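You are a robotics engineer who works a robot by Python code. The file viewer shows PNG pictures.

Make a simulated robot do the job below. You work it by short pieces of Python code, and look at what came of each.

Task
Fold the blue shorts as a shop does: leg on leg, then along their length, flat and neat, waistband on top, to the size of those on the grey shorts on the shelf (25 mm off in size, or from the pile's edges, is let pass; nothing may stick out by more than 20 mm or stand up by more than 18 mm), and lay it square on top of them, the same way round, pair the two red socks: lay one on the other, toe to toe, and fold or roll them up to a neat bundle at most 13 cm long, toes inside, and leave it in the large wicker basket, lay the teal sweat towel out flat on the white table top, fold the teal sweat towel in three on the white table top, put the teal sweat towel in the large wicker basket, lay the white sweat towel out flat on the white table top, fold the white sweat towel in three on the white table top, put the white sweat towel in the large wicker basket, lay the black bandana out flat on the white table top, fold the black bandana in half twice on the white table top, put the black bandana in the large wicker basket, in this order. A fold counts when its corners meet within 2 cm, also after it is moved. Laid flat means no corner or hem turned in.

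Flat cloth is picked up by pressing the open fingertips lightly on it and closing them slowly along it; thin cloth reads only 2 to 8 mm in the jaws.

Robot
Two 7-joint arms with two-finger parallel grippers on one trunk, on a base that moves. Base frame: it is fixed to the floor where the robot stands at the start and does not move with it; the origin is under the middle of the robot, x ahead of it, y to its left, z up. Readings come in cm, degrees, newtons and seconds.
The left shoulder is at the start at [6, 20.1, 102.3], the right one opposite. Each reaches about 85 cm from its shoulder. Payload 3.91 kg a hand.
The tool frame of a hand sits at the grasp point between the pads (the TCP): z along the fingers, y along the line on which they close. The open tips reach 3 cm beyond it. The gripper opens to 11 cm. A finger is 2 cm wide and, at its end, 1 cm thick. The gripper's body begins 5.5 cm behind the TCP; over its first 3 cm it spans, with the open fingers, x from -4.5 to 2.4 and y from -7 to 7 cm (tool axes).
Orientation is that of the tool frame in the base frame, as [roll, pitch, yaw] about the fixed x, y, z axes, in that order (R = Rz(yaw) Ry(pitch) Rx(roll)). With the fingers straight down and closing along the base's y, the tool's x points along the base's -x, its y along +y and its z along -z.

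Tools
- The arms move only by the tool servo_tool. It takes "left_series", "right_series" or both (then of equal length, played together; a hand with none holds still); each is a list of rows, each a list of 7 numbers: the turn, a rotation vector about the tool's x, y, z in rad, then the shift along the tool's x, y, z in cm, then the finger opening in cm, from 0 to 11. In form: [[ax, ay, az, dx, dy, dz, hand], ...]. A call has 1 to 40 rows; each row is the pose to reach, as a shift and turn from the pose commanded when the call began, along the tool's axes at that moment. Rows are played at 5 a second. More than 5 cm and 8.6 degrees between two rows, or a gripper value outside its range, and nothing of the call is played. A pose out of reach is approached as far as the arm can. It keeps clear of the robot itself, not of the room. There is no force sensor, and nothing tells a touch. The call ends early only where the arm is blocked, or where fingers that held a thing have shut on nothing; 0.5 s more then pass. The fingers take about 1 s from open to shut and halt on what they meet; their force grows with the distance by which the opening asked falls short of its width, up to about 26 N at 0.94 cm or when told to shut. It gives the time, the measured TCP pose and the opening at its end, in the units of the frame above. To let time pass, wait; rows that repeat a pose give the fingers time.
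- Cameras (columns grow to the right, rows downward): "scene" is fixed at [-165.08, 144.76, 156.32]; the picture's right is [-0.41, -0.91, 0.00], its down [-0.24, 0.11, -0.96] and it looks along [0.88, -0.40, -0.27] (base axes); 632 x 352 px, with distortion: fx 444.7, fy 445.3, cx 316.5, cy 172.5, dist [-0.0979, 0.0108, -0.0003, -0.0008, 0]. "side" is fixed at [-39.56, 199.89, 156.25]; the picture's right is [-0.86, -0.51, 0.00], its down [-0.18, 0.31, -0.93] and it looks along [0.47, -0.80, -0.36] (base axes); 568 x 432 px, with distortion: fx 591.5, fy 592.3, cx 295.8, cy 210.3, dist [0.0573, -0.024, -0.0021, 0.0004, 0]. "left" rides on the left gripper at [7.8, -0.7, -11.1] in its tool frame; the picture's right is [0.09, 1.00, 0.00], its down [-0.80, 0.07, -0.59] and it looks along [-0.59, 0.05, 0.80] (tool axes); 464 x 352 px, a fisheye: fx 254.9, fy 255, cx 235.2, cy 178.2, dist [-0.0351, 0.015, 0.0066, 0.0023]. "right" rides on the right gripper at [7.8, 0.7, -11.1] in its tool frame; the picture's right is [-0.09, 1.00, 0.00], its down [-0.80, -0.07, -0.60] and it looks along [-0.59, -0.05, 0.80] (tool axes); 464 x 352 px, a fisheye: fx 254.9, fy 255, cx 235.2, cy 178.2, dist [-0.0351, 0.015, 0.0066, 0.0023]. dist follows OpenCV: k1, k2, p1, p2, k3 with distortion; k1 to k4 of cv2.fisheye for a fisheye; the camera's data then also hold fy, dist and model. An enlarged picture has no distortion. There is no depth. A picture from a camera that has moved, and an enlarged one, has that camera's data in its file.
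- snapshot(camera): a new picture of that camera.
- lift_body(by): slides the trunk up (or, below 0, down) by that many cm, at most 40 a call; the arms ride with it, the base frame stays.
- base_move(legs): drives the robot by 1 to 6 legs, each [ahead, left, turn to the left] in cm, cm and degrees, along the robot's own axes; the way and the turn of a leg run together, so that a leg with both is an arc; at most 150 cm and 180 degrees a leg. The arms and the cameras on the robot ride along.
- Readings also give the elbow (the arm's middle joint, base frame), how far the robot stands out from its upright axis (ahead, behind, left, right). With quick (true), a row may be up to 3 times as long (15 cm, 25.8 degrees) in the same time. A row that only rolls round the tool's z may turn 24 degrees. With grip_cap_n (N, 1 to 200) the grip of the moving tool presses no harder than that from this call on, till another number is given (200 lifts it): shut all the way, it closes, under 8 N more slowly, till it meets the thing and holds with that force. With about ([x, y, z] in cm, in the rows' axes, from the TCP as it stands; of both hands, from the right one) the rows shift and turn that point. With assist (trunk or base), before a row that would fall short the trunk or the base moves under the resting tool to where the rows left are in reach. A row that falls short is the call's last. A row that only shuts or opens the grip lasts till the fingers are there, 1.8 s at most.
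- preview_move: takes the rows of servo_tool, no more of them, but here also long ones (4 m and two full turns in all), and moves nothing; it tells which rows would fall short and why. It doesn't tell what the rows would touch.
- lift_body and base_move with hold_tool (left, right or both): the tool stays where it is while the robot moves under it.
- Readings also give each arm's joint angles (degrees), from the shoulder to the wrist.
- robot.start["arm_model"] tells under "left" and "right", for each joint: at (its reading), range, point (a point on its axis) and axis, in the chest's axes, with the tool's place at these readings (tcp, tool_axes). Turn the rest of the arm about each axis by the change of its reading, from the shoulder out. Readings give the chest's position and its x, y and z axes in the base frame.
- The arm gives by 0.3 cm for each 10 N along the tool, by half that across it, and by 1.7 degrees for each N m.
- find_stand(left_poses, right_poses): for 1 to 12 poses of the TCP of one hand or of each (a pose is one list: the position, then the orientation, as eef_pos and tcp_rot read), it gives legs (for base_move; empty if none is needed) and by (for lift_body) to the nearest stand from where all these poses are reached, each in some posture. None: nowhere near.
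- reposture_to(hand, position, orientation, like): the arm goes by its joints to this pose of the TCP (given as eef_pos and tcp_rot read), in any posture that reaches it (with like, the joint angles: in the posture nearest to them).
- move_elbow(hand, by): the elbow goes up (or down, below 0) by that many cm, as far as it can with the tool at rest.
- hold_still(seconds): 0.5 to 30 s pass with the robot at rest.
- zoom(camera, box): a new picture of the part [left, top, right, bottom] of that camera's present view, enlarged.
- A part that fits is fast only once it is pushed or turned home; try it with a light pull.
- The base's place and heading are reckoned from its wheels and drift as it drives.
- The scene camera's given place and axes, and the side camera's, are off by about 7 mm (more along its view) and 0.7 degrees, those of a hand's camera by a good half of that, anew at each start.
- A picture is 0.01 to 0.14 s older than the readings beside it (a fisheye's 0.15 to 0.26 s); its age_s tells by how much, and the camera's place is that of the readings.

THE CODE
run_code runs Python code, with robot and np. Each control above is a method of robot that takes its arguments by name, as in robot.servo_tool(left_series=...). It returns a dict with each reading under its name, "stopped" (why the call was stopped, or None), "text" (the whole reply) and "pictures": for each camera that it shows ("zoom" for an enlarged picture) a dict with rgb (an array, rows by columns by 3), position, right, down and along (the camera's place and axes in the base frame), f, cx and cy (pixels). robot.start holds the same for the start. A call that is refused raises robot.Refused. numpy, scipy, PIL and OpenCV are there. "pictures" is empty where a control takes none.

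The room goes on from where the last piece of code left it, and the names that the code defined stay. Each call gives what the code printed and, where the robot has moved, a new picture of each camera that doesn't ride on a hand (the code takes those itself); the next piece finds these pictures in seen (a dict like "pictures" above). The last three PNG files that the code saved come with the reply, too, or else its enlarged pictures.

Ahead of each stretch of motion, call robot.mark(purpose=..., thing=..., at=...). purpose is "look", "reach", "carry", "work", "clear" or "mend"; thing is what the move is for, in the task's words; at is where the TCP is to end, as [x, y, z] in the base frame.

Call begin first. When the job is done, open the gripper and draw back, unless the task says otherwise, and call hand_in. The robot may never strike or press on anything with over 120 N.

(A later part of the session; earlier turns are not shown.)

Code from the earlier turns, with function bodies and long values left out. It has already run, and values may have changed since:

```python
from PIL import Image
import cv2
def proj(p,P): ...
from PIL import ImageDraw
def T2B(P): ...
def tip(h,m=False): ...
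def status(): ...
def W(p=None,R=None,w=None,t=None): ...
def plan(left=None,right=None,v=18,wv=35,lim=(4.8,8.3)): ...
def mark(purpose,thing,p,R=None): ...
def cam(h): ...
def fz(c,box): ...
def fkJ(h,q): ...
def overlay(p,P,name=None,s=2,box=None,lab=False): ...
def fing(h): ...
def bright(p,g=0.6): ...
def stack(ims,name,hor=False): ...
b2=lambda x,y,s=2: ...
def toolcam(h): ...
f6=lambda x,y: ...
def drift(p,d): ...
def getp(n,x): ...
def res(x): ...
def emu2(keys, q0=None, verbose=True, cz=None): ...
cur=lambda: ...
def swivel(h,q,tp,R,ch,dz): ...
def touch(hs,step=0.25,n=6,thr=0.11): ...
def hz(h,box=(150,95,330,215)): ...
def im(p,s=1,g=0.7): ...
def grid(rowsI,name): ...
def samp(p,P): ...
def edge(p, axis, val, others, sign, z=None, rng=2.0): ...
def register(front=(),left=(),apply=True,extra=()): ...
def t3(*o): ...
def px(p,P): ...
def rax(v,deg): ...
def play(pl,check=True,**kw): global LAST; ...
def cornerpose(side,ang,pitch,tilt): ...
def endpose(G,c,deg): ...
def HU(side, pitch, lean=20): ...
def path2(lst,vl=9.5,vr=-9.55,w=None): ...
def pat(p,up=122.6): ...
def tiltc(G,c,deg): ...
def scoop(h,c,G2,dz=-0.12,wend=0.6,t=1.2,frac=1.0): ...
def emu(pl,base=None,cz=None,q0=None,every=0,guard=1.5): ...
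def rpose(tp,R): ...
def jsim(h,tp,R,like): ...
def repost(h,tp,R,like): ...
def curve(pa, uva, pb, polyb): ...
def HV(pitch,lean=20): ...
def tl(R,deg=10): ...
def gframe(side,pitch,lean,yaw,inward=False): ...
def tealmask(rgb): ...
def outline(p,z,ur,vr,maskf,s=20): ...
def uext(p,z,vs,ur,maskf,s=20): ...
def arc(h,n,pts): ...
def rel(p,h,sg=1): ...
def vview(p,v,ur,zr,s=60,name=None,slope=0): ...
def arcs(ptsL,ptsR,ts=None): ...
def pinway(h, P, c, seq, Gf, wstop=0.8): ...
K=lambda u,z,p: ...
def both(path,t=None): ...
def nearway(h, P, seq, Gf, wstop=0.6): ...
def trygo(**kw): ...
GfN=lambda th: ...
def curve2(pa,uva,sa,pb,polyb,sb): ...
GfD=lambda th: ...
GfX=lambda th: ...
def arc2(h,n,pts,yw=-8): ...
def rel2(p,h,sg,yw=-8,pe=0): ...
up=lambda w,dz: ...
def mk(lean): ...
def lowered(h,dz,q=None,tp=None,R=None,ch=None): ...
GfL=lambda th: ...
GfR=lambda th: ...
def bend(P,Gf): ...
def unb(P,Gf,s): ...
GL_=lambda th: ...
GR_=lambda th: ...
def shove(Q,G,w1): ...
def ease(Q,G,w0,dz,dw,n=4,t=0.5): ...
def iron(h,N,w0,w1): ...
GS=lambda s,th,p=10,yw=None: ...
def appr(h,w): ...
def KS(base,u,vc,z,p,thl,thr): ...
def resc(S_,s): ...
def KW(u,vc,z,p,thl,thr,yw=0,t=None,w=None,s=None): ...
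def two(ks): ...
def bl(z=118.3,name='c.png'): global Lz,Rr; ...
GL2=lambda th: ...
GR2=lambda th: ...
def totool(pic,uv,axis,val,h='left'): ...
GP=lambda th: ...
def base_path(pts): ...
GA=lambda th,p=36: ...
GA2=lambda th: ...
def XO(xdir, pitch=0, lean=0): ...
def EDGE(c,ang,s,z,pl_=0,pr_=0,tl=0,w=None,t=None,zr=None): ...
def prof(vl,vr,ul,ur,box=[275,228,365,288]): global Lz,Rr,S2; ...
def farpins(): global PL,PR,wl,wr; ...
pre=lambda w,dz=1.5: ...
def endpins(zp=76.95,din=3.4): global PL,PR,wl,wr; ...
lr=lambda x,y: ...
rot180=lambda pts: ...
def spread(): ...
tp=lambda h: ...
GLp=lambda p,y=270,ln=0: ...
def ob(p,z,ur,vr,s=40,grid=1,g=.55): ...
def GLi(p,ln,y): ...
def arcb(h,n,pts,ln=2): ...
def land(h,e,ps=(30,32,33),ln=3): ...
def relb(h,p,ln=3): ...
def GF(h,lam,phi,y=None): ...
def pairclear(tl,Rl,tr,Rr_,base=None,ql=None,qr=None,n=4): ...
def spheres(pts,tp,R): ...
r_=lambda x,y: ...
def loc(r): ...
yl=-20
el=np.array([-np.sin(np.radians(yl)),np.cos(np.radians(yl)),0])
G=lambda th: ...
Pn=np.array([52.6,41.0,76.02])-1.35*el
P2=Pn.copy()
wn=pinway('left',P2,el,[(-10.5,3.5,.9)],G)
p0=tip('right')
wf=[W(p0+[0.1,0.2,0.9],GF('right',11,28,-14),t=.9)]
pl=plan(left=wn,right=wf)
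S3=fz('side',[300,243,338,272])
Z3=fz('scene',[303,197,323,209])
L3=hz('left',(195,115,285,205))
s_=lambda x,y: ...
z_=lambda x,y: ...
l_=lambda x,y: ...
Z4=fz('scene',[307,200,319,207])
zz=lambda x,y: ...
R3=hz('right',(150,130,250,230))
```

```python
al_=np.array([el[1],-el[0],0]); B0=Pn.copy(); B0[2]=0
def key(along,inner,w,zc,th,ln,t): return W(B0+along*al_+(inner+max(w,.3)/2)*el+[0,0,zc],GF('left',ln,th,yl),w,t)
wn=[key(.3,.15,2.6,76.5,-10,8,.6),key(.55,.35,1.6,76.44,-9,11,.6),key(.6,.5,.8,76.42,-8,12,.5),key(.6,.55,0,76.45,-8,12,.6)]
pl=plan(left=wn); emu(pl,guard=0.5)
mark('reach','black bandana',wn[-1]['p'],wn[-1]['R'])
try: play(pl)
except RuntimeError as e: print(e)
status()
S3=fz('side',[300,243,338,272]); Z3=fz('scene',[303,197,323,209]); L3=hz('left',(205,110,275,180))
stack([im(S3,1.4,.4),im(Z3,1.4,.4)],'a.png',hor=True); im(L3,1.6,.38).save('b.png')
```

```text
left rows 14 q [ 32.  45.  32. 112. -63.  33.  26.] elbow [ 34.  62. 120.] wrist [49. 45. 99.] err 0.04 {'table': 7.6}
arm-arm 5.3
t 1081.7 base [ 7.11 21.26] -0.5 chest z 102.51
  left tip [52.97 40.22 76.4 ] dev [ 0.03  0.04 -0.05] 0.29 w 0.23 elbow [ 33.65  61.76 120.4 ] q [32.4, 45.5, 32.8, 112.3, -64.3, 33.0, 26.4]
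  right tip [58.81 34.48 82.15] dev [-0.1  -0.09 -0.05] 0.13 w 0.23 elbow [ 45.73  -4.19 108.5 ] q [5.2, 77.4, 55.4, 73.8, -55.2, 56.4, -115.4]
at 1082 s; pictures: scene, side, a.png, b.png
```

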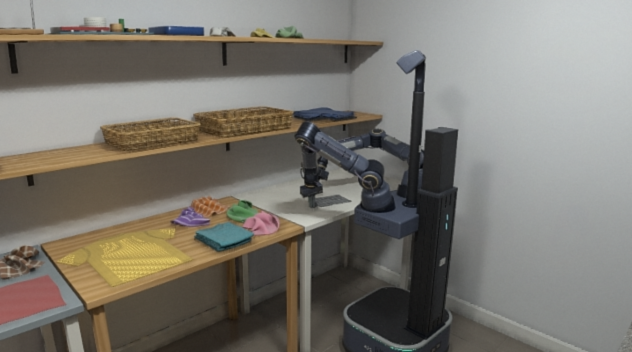

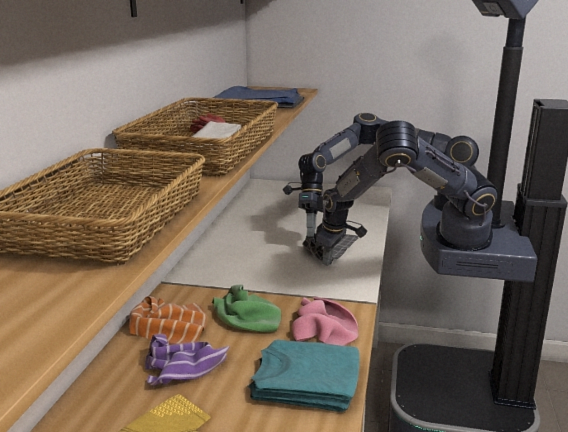

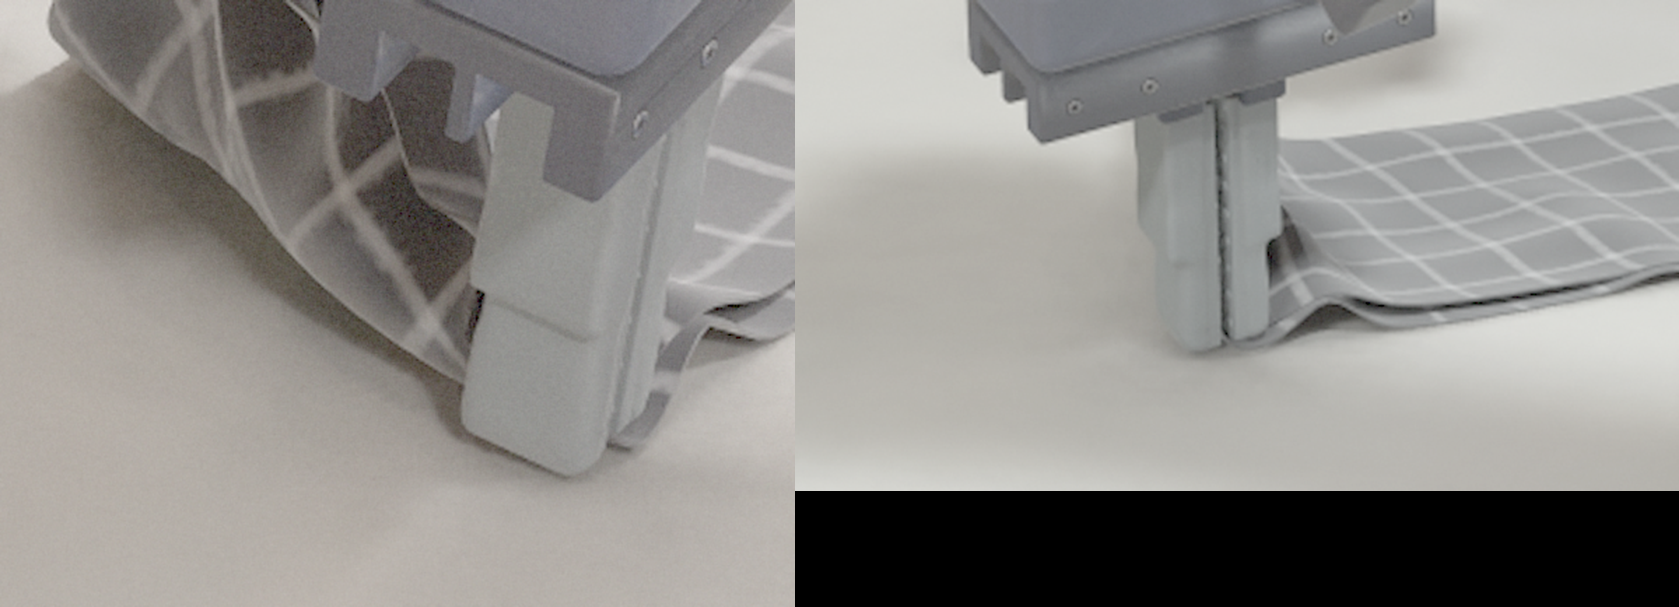

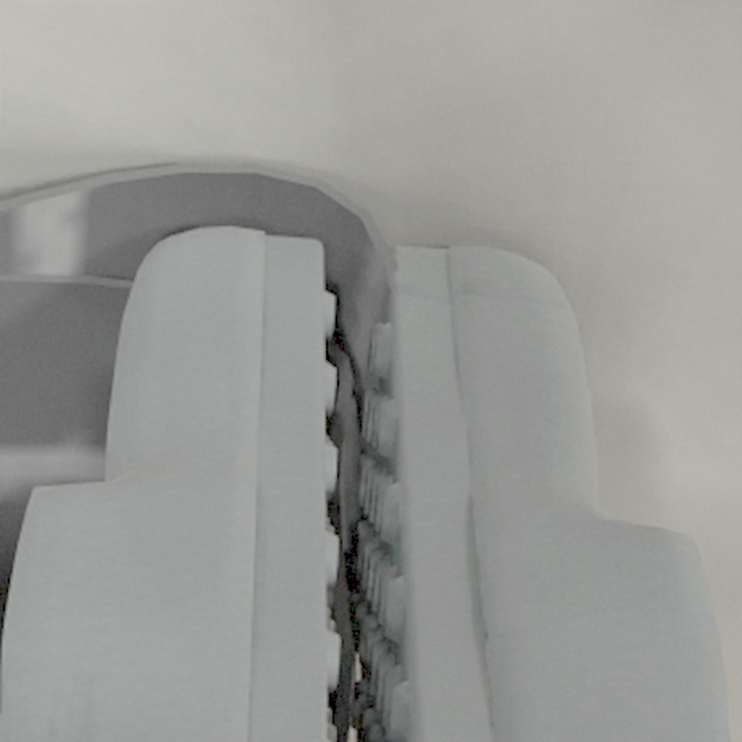

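```python
Sf=fz('side',[300,215,375,272]); A=ob(Sf,76.1,(40,66),(8,44),s=28,grid=1); A.save('a.png')
Lc=cam('left'); Rc=cam('right'); stack([ob(Lc,76.15,(40,66),(8,44),s=20,grid=2),ob(Rc,76.15,(40,66),(8,44),s=20,grid=2)],'b.png',hor=True)
```

```text
at 1082 s; pictures: a.png, b.png
```

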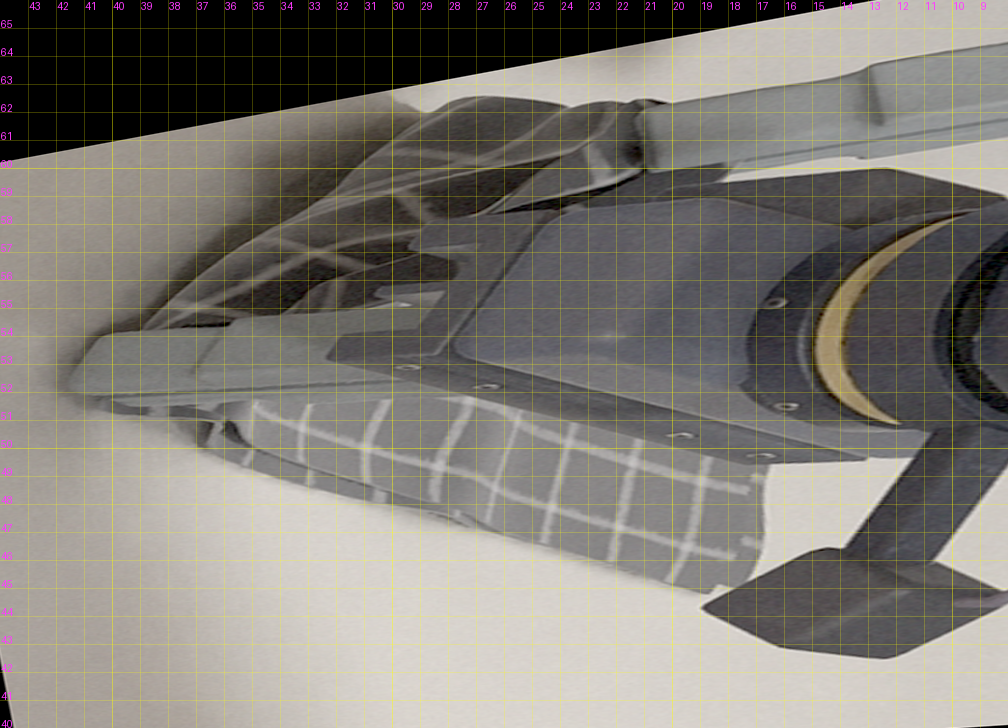

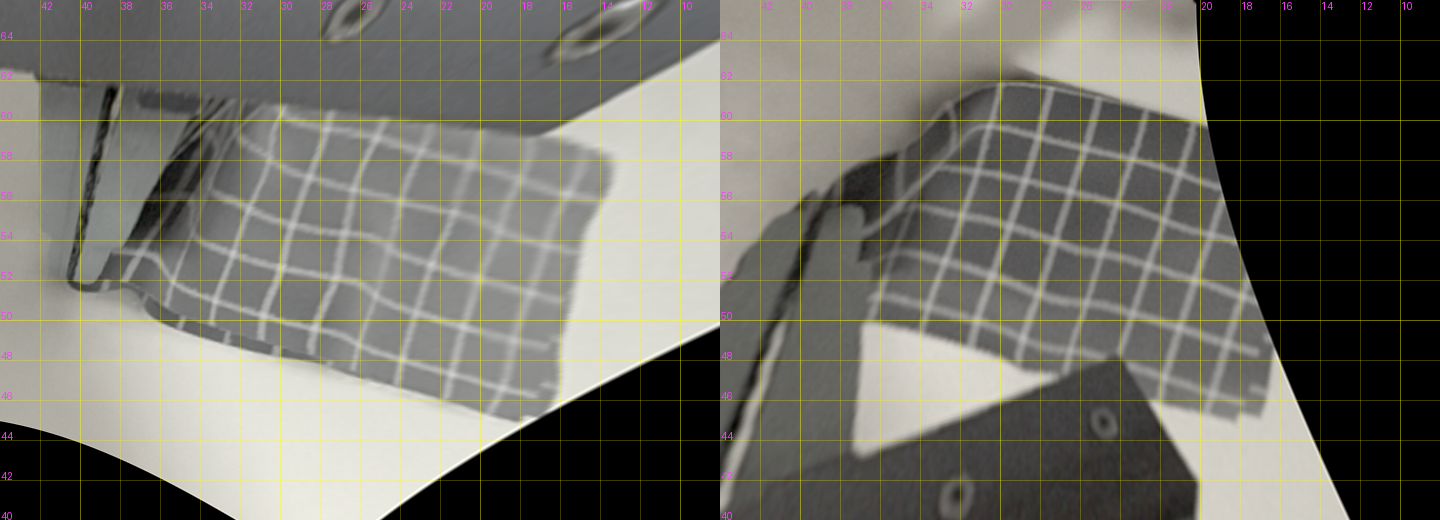

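```python
yw=-14.5; cc=np.array([np.cos(np.radians(yw)),np.sin(np.radians(yw)),0]); ee=np.array([-cc[1],cc[0],0])
hN=np.array([49.3,29.8,76.]); hF=np.array([60.6,26.6,76.])
KL=[(9.4,2.6,.6,-3,10,-18),(6.0,6.3,.3,6,7,-16),(1.8,9.0,.15,14,5,yw),(-2.6,9.2,.15,21,4,yw),(-6.6,6.6,.15,27,4,yw)]
KR=[(6.4,6.3,-2.3,24,11,yw),(4.6,6.9,-.7,21,10,yw),(1.2,8.2,-.25,22,10,yw),(-2.3,8.2,-.25,25,10,yw),(-5.8,5.9,-.25,28,10,yw)]
mk=lambda h,n,K:[W(n+d*ee+c*cc+[0,0,z],GF(h,ln,ph,y)) for d,z,c,ph,ln,y in K]
al=mk('left',hN,KL); ar=mk('right',hF,KR)
pl=plan(left=al,right=ar,v=6.5,wv=22); emu(pl,guard=1)
print(np.linalg.norm((pl['left'][0]+3*pl['left'][1][:,:,2])-(pl['right'][0]+3*pl['right'][1][:,:,2]),axis=1).round(1))
mark('work','black bandana',al[-1]['p'],al[-1]['R'])
try: play(pl)
except RuntimeError as e: print(e)
status()
S2=fz('side',[295,195,385,268]); Z2=fz('scene',[300,175,360,212])
Lz=hz('left',(110,40,380,240)); Rr=hz('right',(110,40,380,240))
stack([im(S2,1.4,.5),im(Z2,1.4,.5)],'a.png',hor=True); stack([im(Lz,1.6,.5),im(Rr,1.6,.5)],'b.png',hor=True)
stack([ob(Lz,76.15,(42,58),(12,34),s=36),ob(Rr,76.15,(50,66),(9,31),s=36)],'c.png',hor=True)
```

```text
left rows 19 q [-22.  58.  26. 101. -65.  76.  73.] elbow [ 40.  38. 123.] wrist [ 44.  13. 103.] err 0.05 {}
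right rows 19 q [  24.   70.   58.   85.  -54.   57. -124.] elbow [ 42. -15. 109.] wrist [ 60.  10. 102.] err 0.03 {'shelf': 3.2}
arm-arm 3.9
[10.  10.  10.1 10.3 10.5 10.7 10.9 11.  11.2 11.3 11.4 11.4 11.4 11.4 11.4 11.4 11.4 11.4 11.4]
t 1086.0 base [ 7.12 21.27] -0.5 chest z 102.44
  left tip [48.   23.24 82.65] dev [ 0.21 -0.13  0.05] 0.52 w 0.23 elbow [ 39.56  37.34 123.2 ] q [-22.7, 57.8, 25.1, 100.9, -64.9, 75.3, 72.7]
  right tip [58.51 21.01 81.92] dev [-0.39 -0.04  0.02] 0.6 w 0.23 elbow [ 41.66 -15.06 109.3 ] q [24.1, 69.3, 57.7, 86.2, -53.3, 57.2, -124.3]
at 1086 s; pictures: scene, side, a.png, b.png, c.png
```

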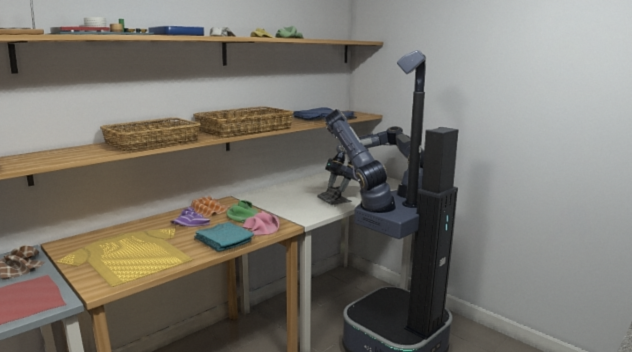

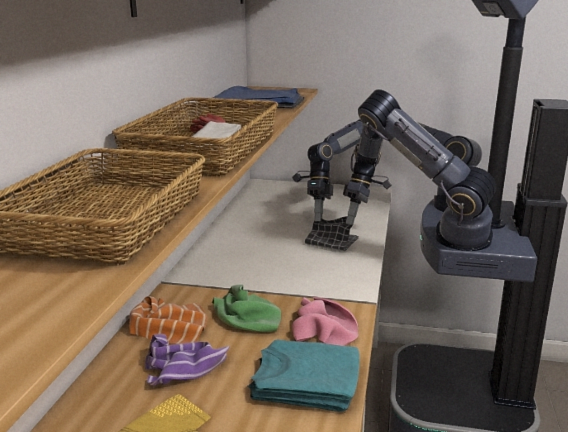

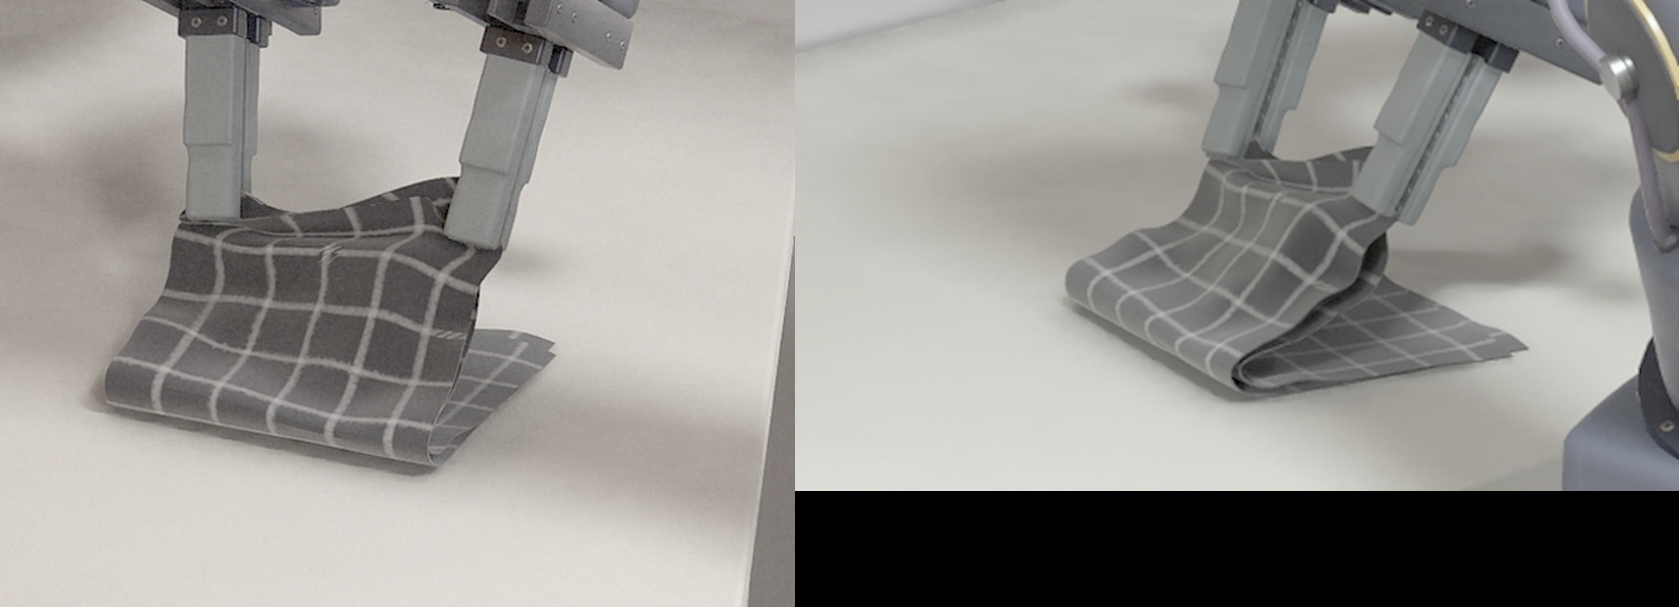

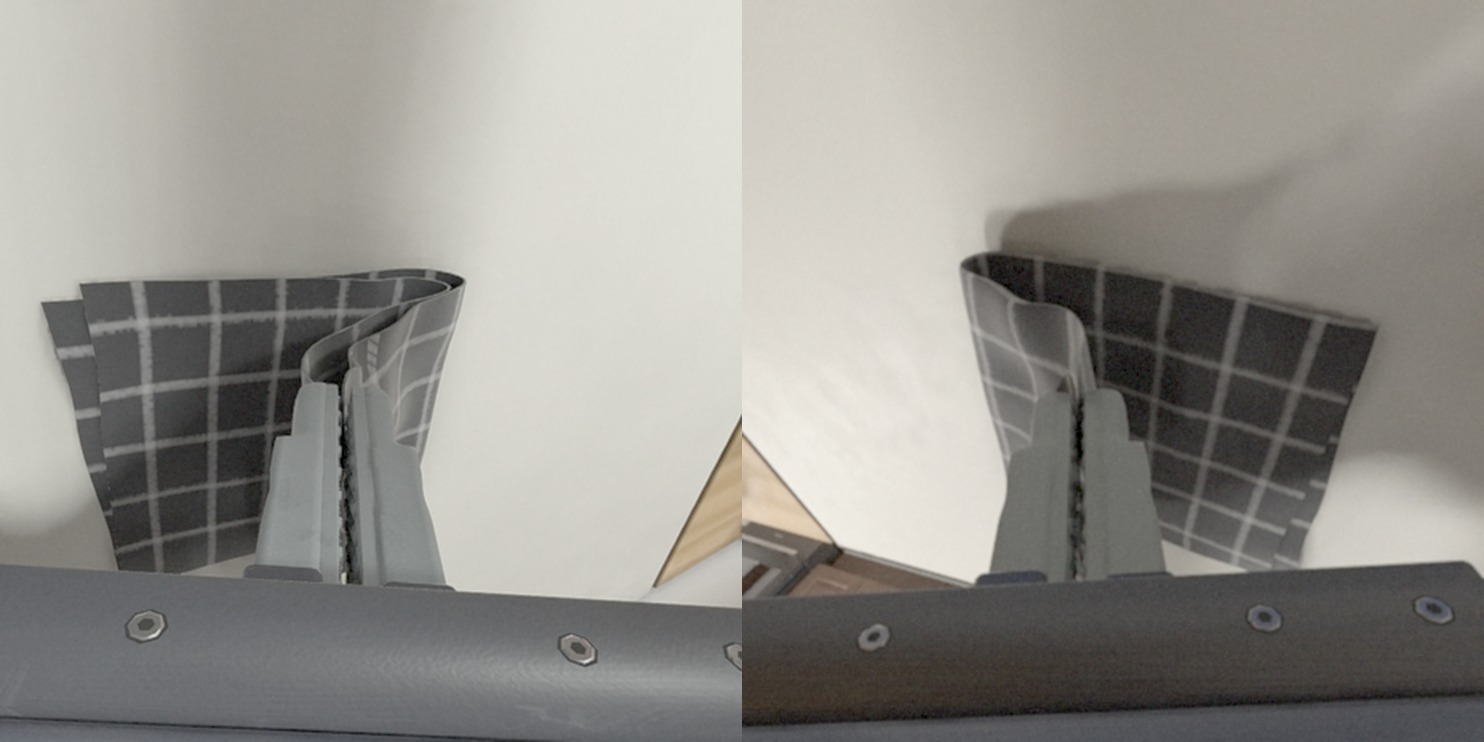

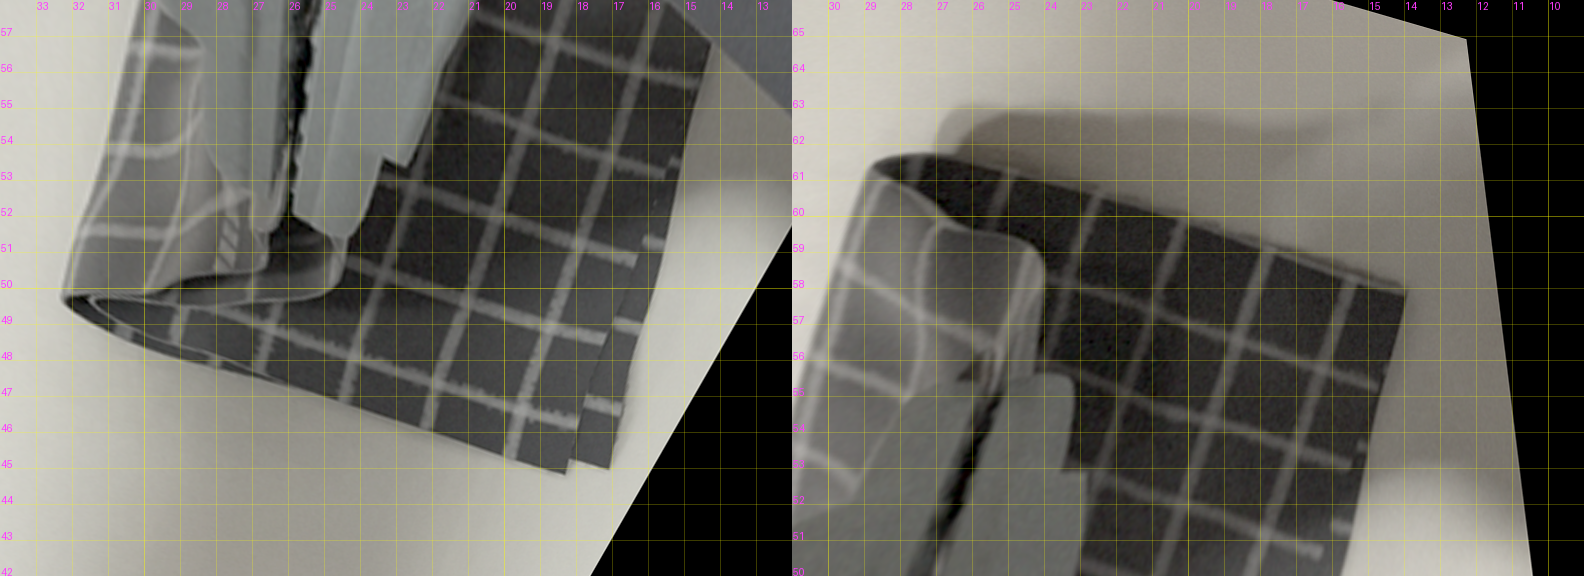

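```python
al=[W((47.3,21.5,80.8),GF('left',4,30),t=.8),W((46.85,20.1,78.7),GF('left',4,33),t=.8)]
ar=[W((57.9,19.4,80.3),GF('right',10,31),t=.8),W((57.45,18.1,78.7),GF('right',10,34),t=.8)]
pl=plan(left=al,right=ar); emu(pl,guard=1)
mark('work','black bandana',al[-1]['p'],al[-1]['R'])
try: play(pl)
except RuntimeError as e: print(e)
status()
S2=fz('side',[295,205,375,262]); Z2=fz('scene',[310,182,360,210])
Lz=hz('left',(130,60,360,220)); Rr=hz('right',(130,60,360,220))
stack([im(S2,1.4,.5),im(Z2,1.4,.5)],'a.png',hor=True); stack([im(Lz,1.6,.5),im(Rr,1.6,.5)],'b.png',hor=True)
stack([ob(Lz,76.15,(42,58),(12,34),s=36),ob(Rr,76.15,(50,66),(9,31),s=36)],'c.png',hor=True)
```

```text
left rows 10 q [-29.  68.  22.  94. -66.  79.  77.] elbow [ 41.  31. 119.] wrist [42.  8. 98.] err 0.01 {'table': 6.6}
right rows 10 q [  34.   72.   58.   91.  -55.   51. -130.] elbow [ 40. -19. 106.] wrist [58.  5. 98.] err 0.01 {'shelf': 7.4, 'table': 6.4}
arm-arm 3.3
t 1088.5 base [ 7.11 21.26] -0.5 chest z 102.54
  left tip [46.93 19.96 78.68] dev [ 0.08 -0.14 -0.02] 0.2 w 0.23 elbow [ 40.58  31.18 119.3 ] q [-29.3, 68.8, 22.6, 94.0, -66.5, 78.9, 77.7]
  right tip [57.28 17.94 78.64] dev [-0.17 -0.16 -0.06] 0.27 w 0.23 elbow [ 39.36 -19.3  106.  ] q [34.3, 72.3, 58.7, 91.8, -55.4, 50.9, -130.2]
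at 1088 s; pictures: scene, side, a.png, b.png, c.png
```

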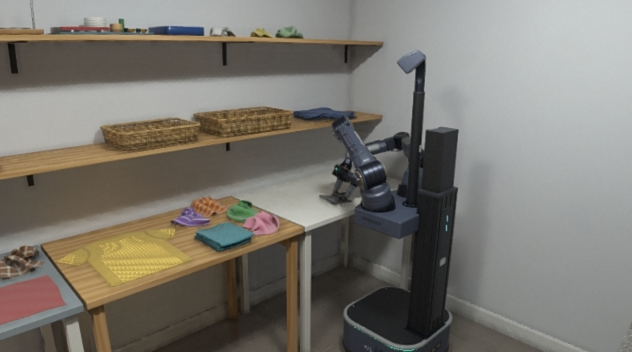

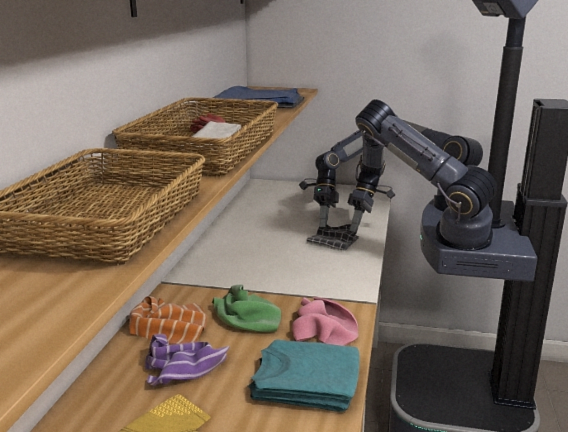

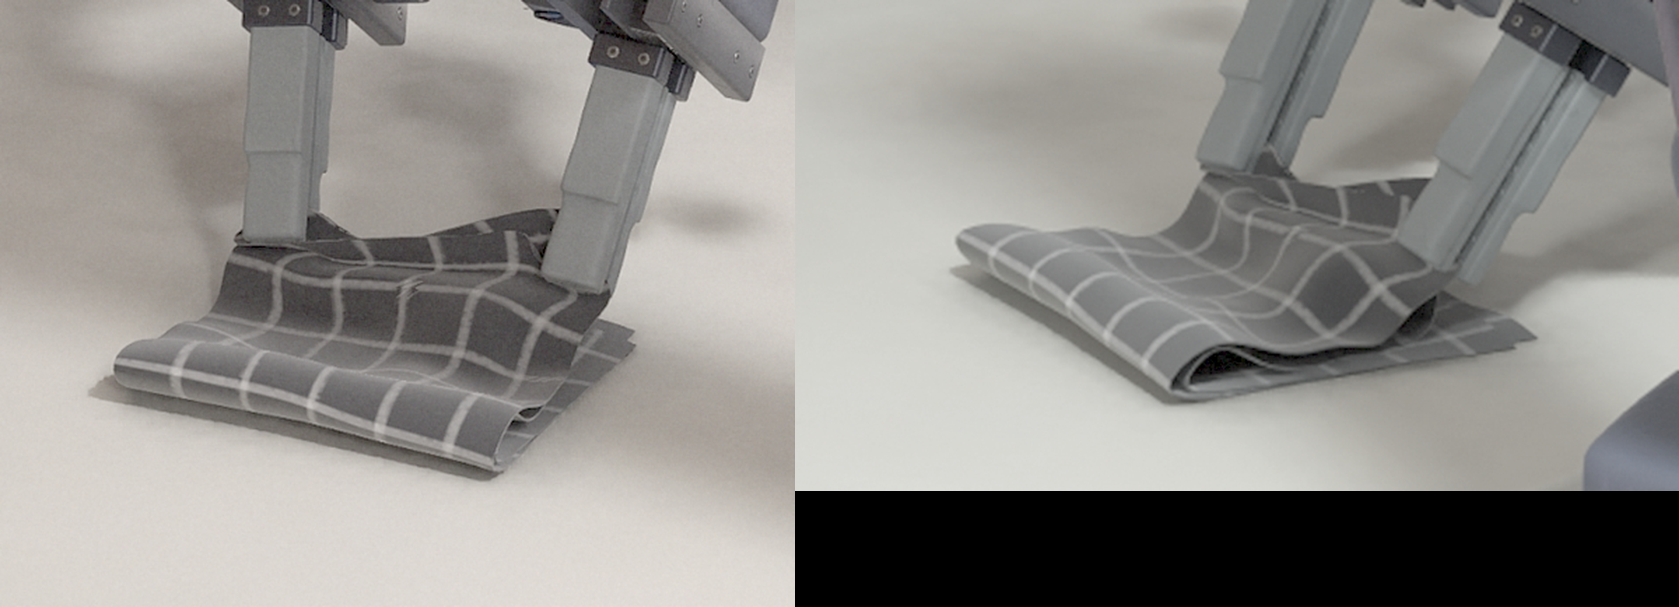

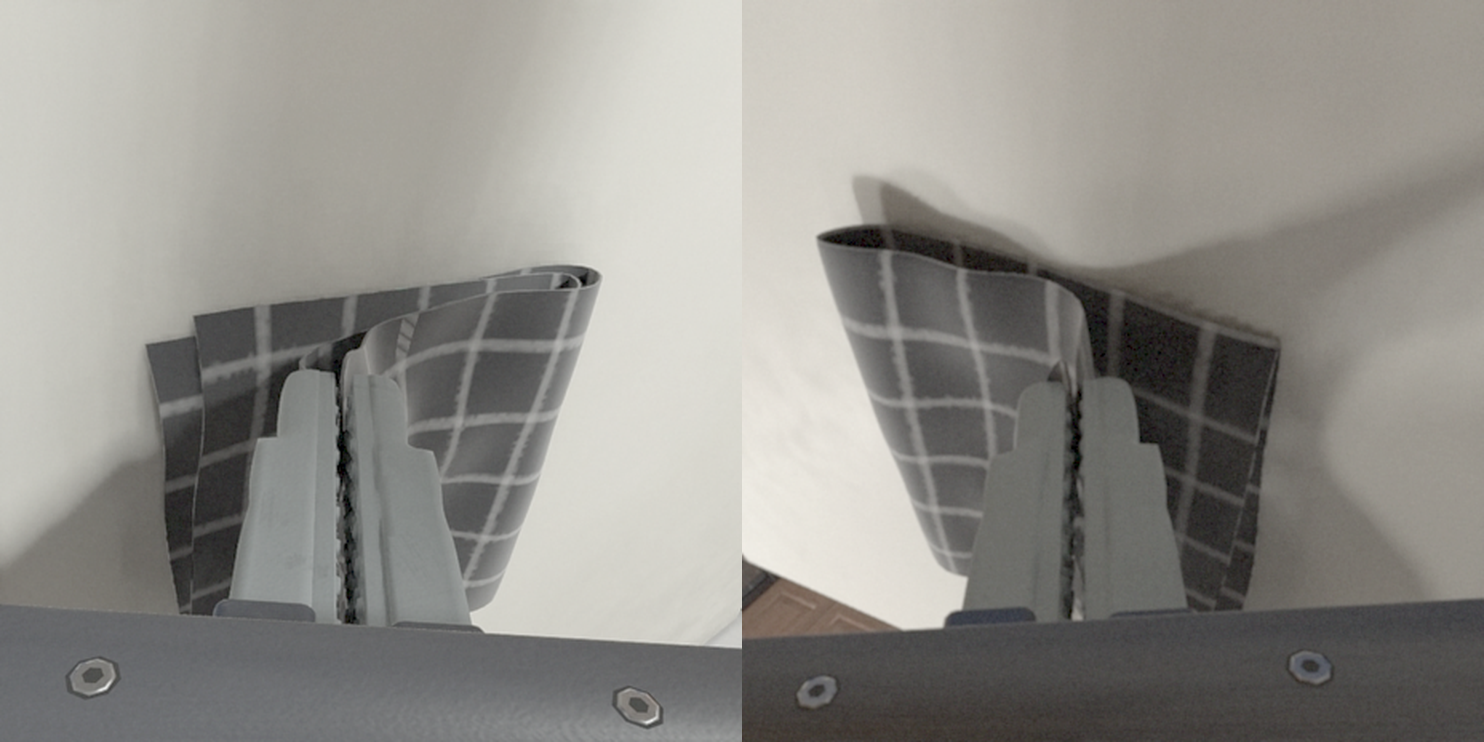

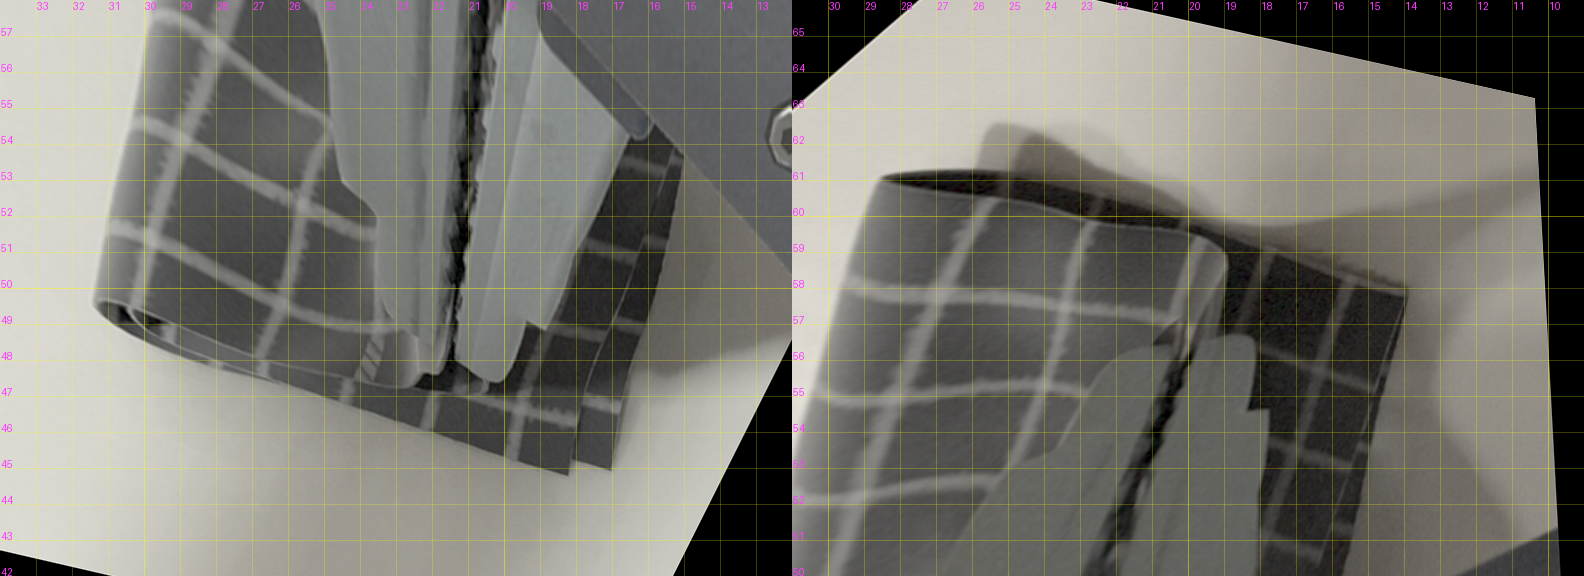

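```python
Z4=fz('scene',[320,194,350,208]); im(Z4,2.2,.42).save('a.png')
L3=hz('left',(170,110,330,190)); R3=hz('right',(140,90,310,170)); stack([im(L3,1.6,.42),im(R3,1.6,.42)],'b.png',hor=True)
print(L3['rgb'].shape,R3['rgb'].shape)
stack([vview(bright(Z4,.42),0,(0,1),(0,1),s=10)],'c.png') if False else None
def sect(p,o,d,sr,zr,s=60):
    ss=np.arange(sr[0],sr[1],1/s); zs=np.arange(zr[1],zr[0],-1/s); Sg,Zg=np.meshgrid(ss,zs)
    P=T2B(np.array([o[0],o[1],0])+Sg.ravel()[:,None]*d+Zg.ravel()[:,None]*[0,0,1]); q=proj(p,P).astype(np.float32)
    I=Image.fromarray(cv2.remap(p['rgb'],q[:,0].reshape(Sg.shape),q[:,1].reshape(Sg.shape),cv2.INTER_CUBIC)); dr=ImageDraw.Draw(I,'RGBA')
    for a in np.arange(np.ceil(sr[0]),sr[1]): x=(a-sr[0])*s; dr.line([(x,0),(x,I.height)],fill=(255,255,0,60)); dr.text((x+1,0),str(int(a)),fill=(255,60,255,255))
    for z in np.arange(np.ceil(zr[0]),zr[1]): y=(zr[1]-z)*s; dr.line([(0,y),(I.width,y)],fill=(255,255,0,60)); dr.text((1,y-10),str(int(z)),fill=(255,60,255,255))
    return I
stack([sect(bright(Z4,.42),(44.9,17.05),-ee,(-16,2),(75,81)),sect(bright(Lz,.42),(44.9,17.05),-ee,(-16,2),(75,81)),sect(bright(Rr,.42),(57.9,13.95),-ee,(-16,2),(75,81))],'c.png')
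```

```text
(464, 464, 3) (464, 464, 3)
at 1088 s; pictures: a.png, b.png, c.png
```

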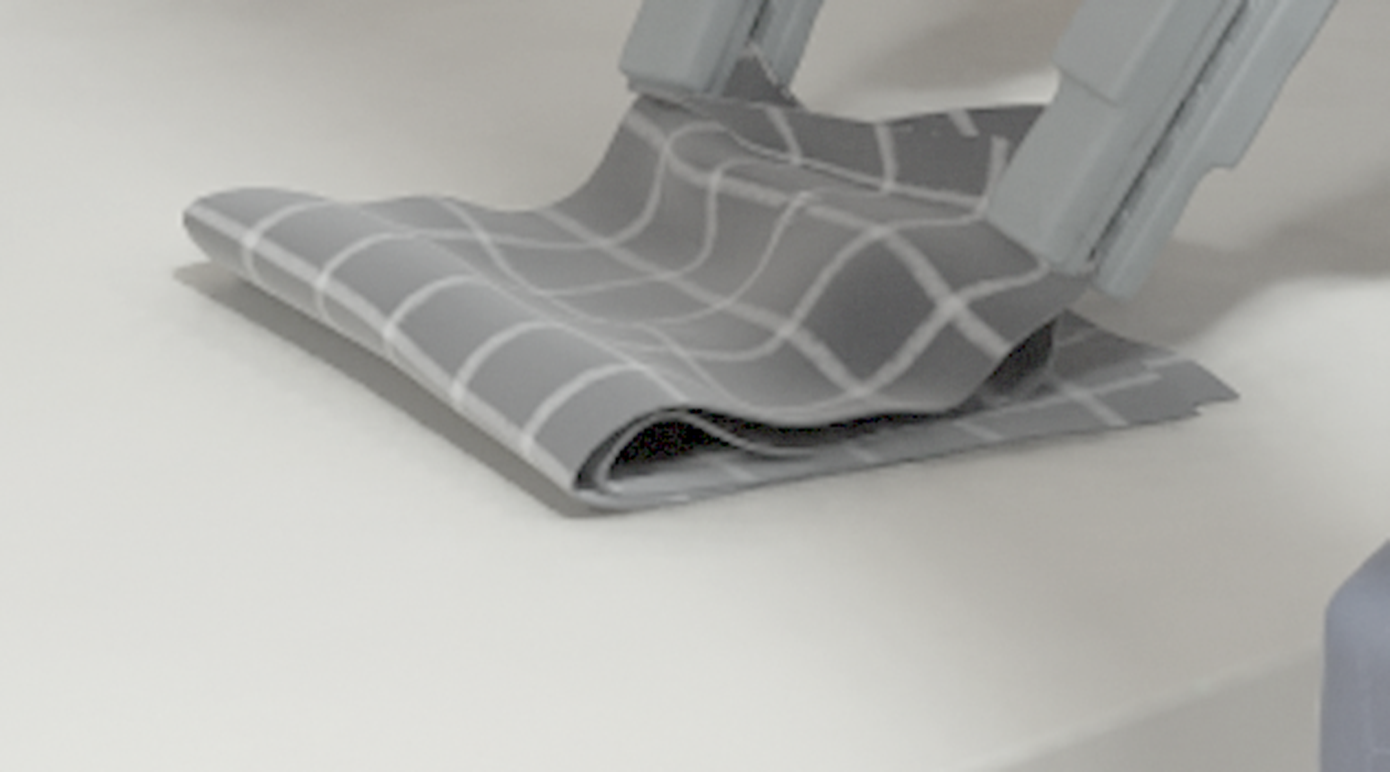

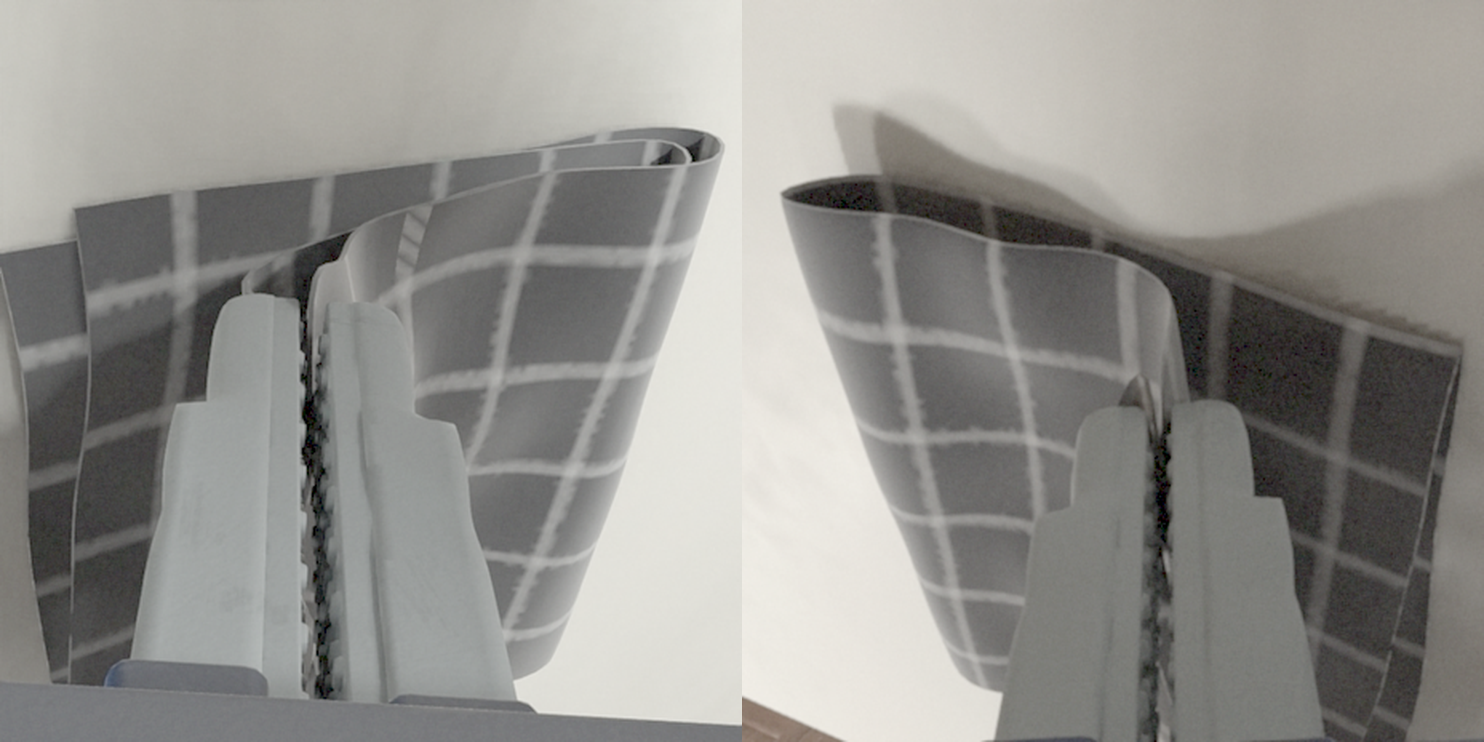

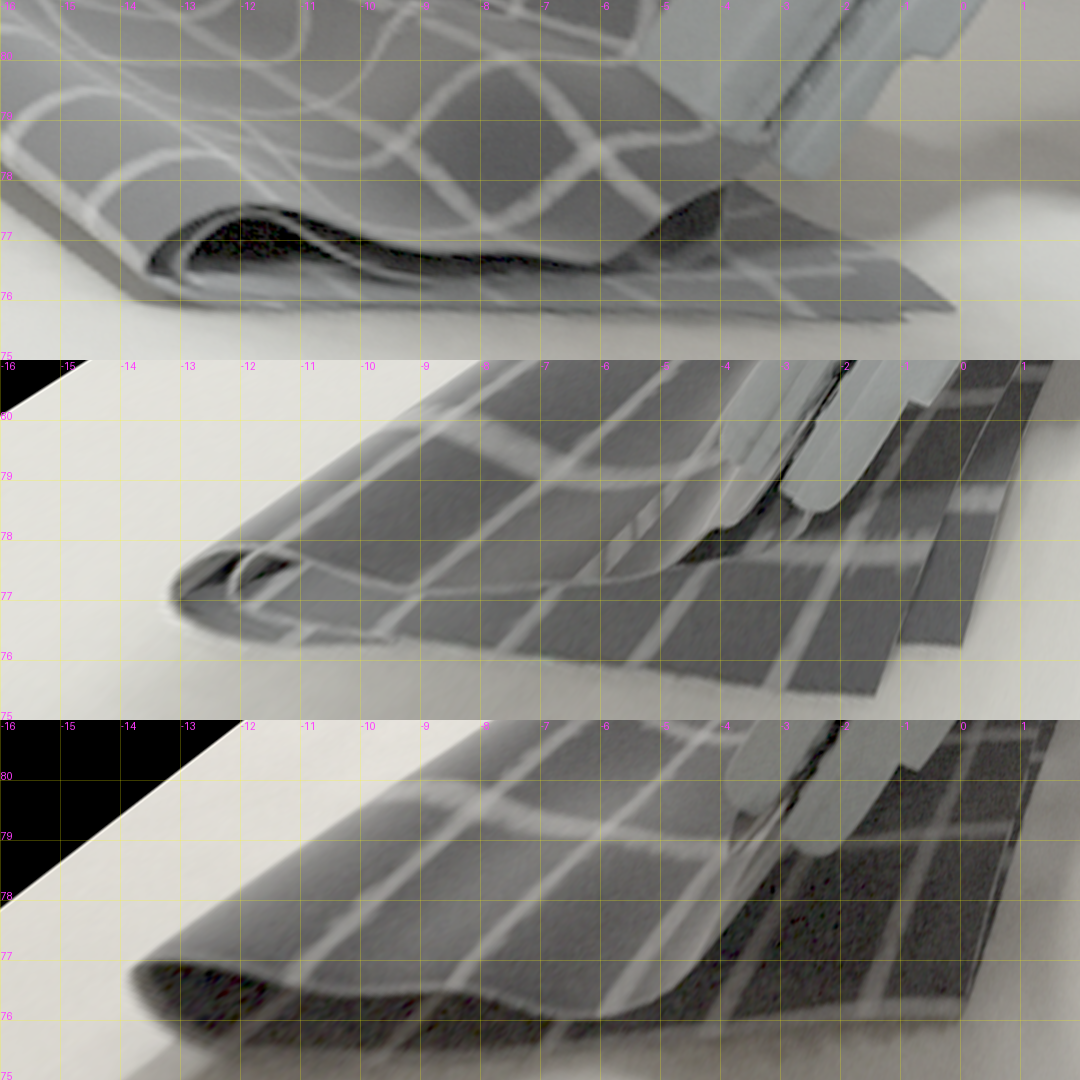

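```python
dl=-0.8*cc+0.6*ee; dr=-0.7*cc
al=[W(np.array([47.2,21.3,80.9]),GF('left',4,30),t=.6),W(np.array([47.8,23.0,82.4])+dl,GF('left',4,28),t=.7),W(np.array([47.3,21.5,80.8])+dl,GF('left',4,31),t=.8),W(np.array([46.85,20.1,78.7])+dl,GF('left',4,35),t=.8)]
ar=[W(np.array([57.8,19.2,80.5]),GF('right',10,31),t=.6),W(np.array([58.4,20.7,81.8])+dr,GF('right',10,29),t=.7),W(np.array([57.9,19.4,80.3])+dr,GF('right',10,32),t=.8),W(np.array([57.45,18.1,78.7])+dr,GF('right',10,36),t=.8)]
pl=plan(left=al,right=ar); emu(pl,guard=1)
mark('work','black bandana',al[-1]['p'],al[-1]['R'])
try: play(pl)
except RuntimeError as e: print(e)
status()
Z4=fz('scene',[320,194,350,208]); im(Z4,2.2,.42).save('a.png')
Lz=hz('left',(130,60,360,220)); Rr=hz('right',(130,60,360,220))
stack([ob(Lz,76.15,(42,58),(12,34),s=36),ob(Rr,76.15,(50,66),(9,31),s=36)],'b.png',hor=True)
stack([sect(bright(Z4,.42),(44.9,17.05),-ee,(-16,2),(75,81)),sect(bright(Lz,.42),(44.9,17.05),-ee,(-16,2),(75,81)),sect(bright(Rr,.42),(57.9,13.95),-ee,(-16,2),(75,81))],'c.png')
```

```text
left rows 17 q [-30.  69.  22.  96. -67.  80.  79.] elbow [ 41.  31. 119.] wrist [41.  8. 98.] err 0.02 {'table': 6.3}
right rows 17 q [  36.   73.   59.   93.  -56.   49. -131.] elbow [ 39. -20. 105.] wrist [57.  4. 97.] err 0.01 {'table': 6.1}
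arm-arm 3.3
t 1092.2 base [ 7.12 21.27] -0.5 chest z 102.54
  left tip [46.28 20.75 78.7 ] dev [ 0.05 -0.13  0.  ] 0.32 w 0.23 elbow [ 40.37  30.94 119.5 ] q [-30.0, 68.6, 22.0, 95.6, -66.5, 79.5, 78.9]
  right tip [56.61 18.17 78.67] dev [-0.16 -0.1  -0.03] 0.15 w 0.23 elbow [ 38.87 -19.96 105.8 ] q [35.7, 72.3, 58.8, 93.9, -55.0, 48.7, -130.8]
at 1092 s; pictures: scene, side, a.png, b.png, c.png
```

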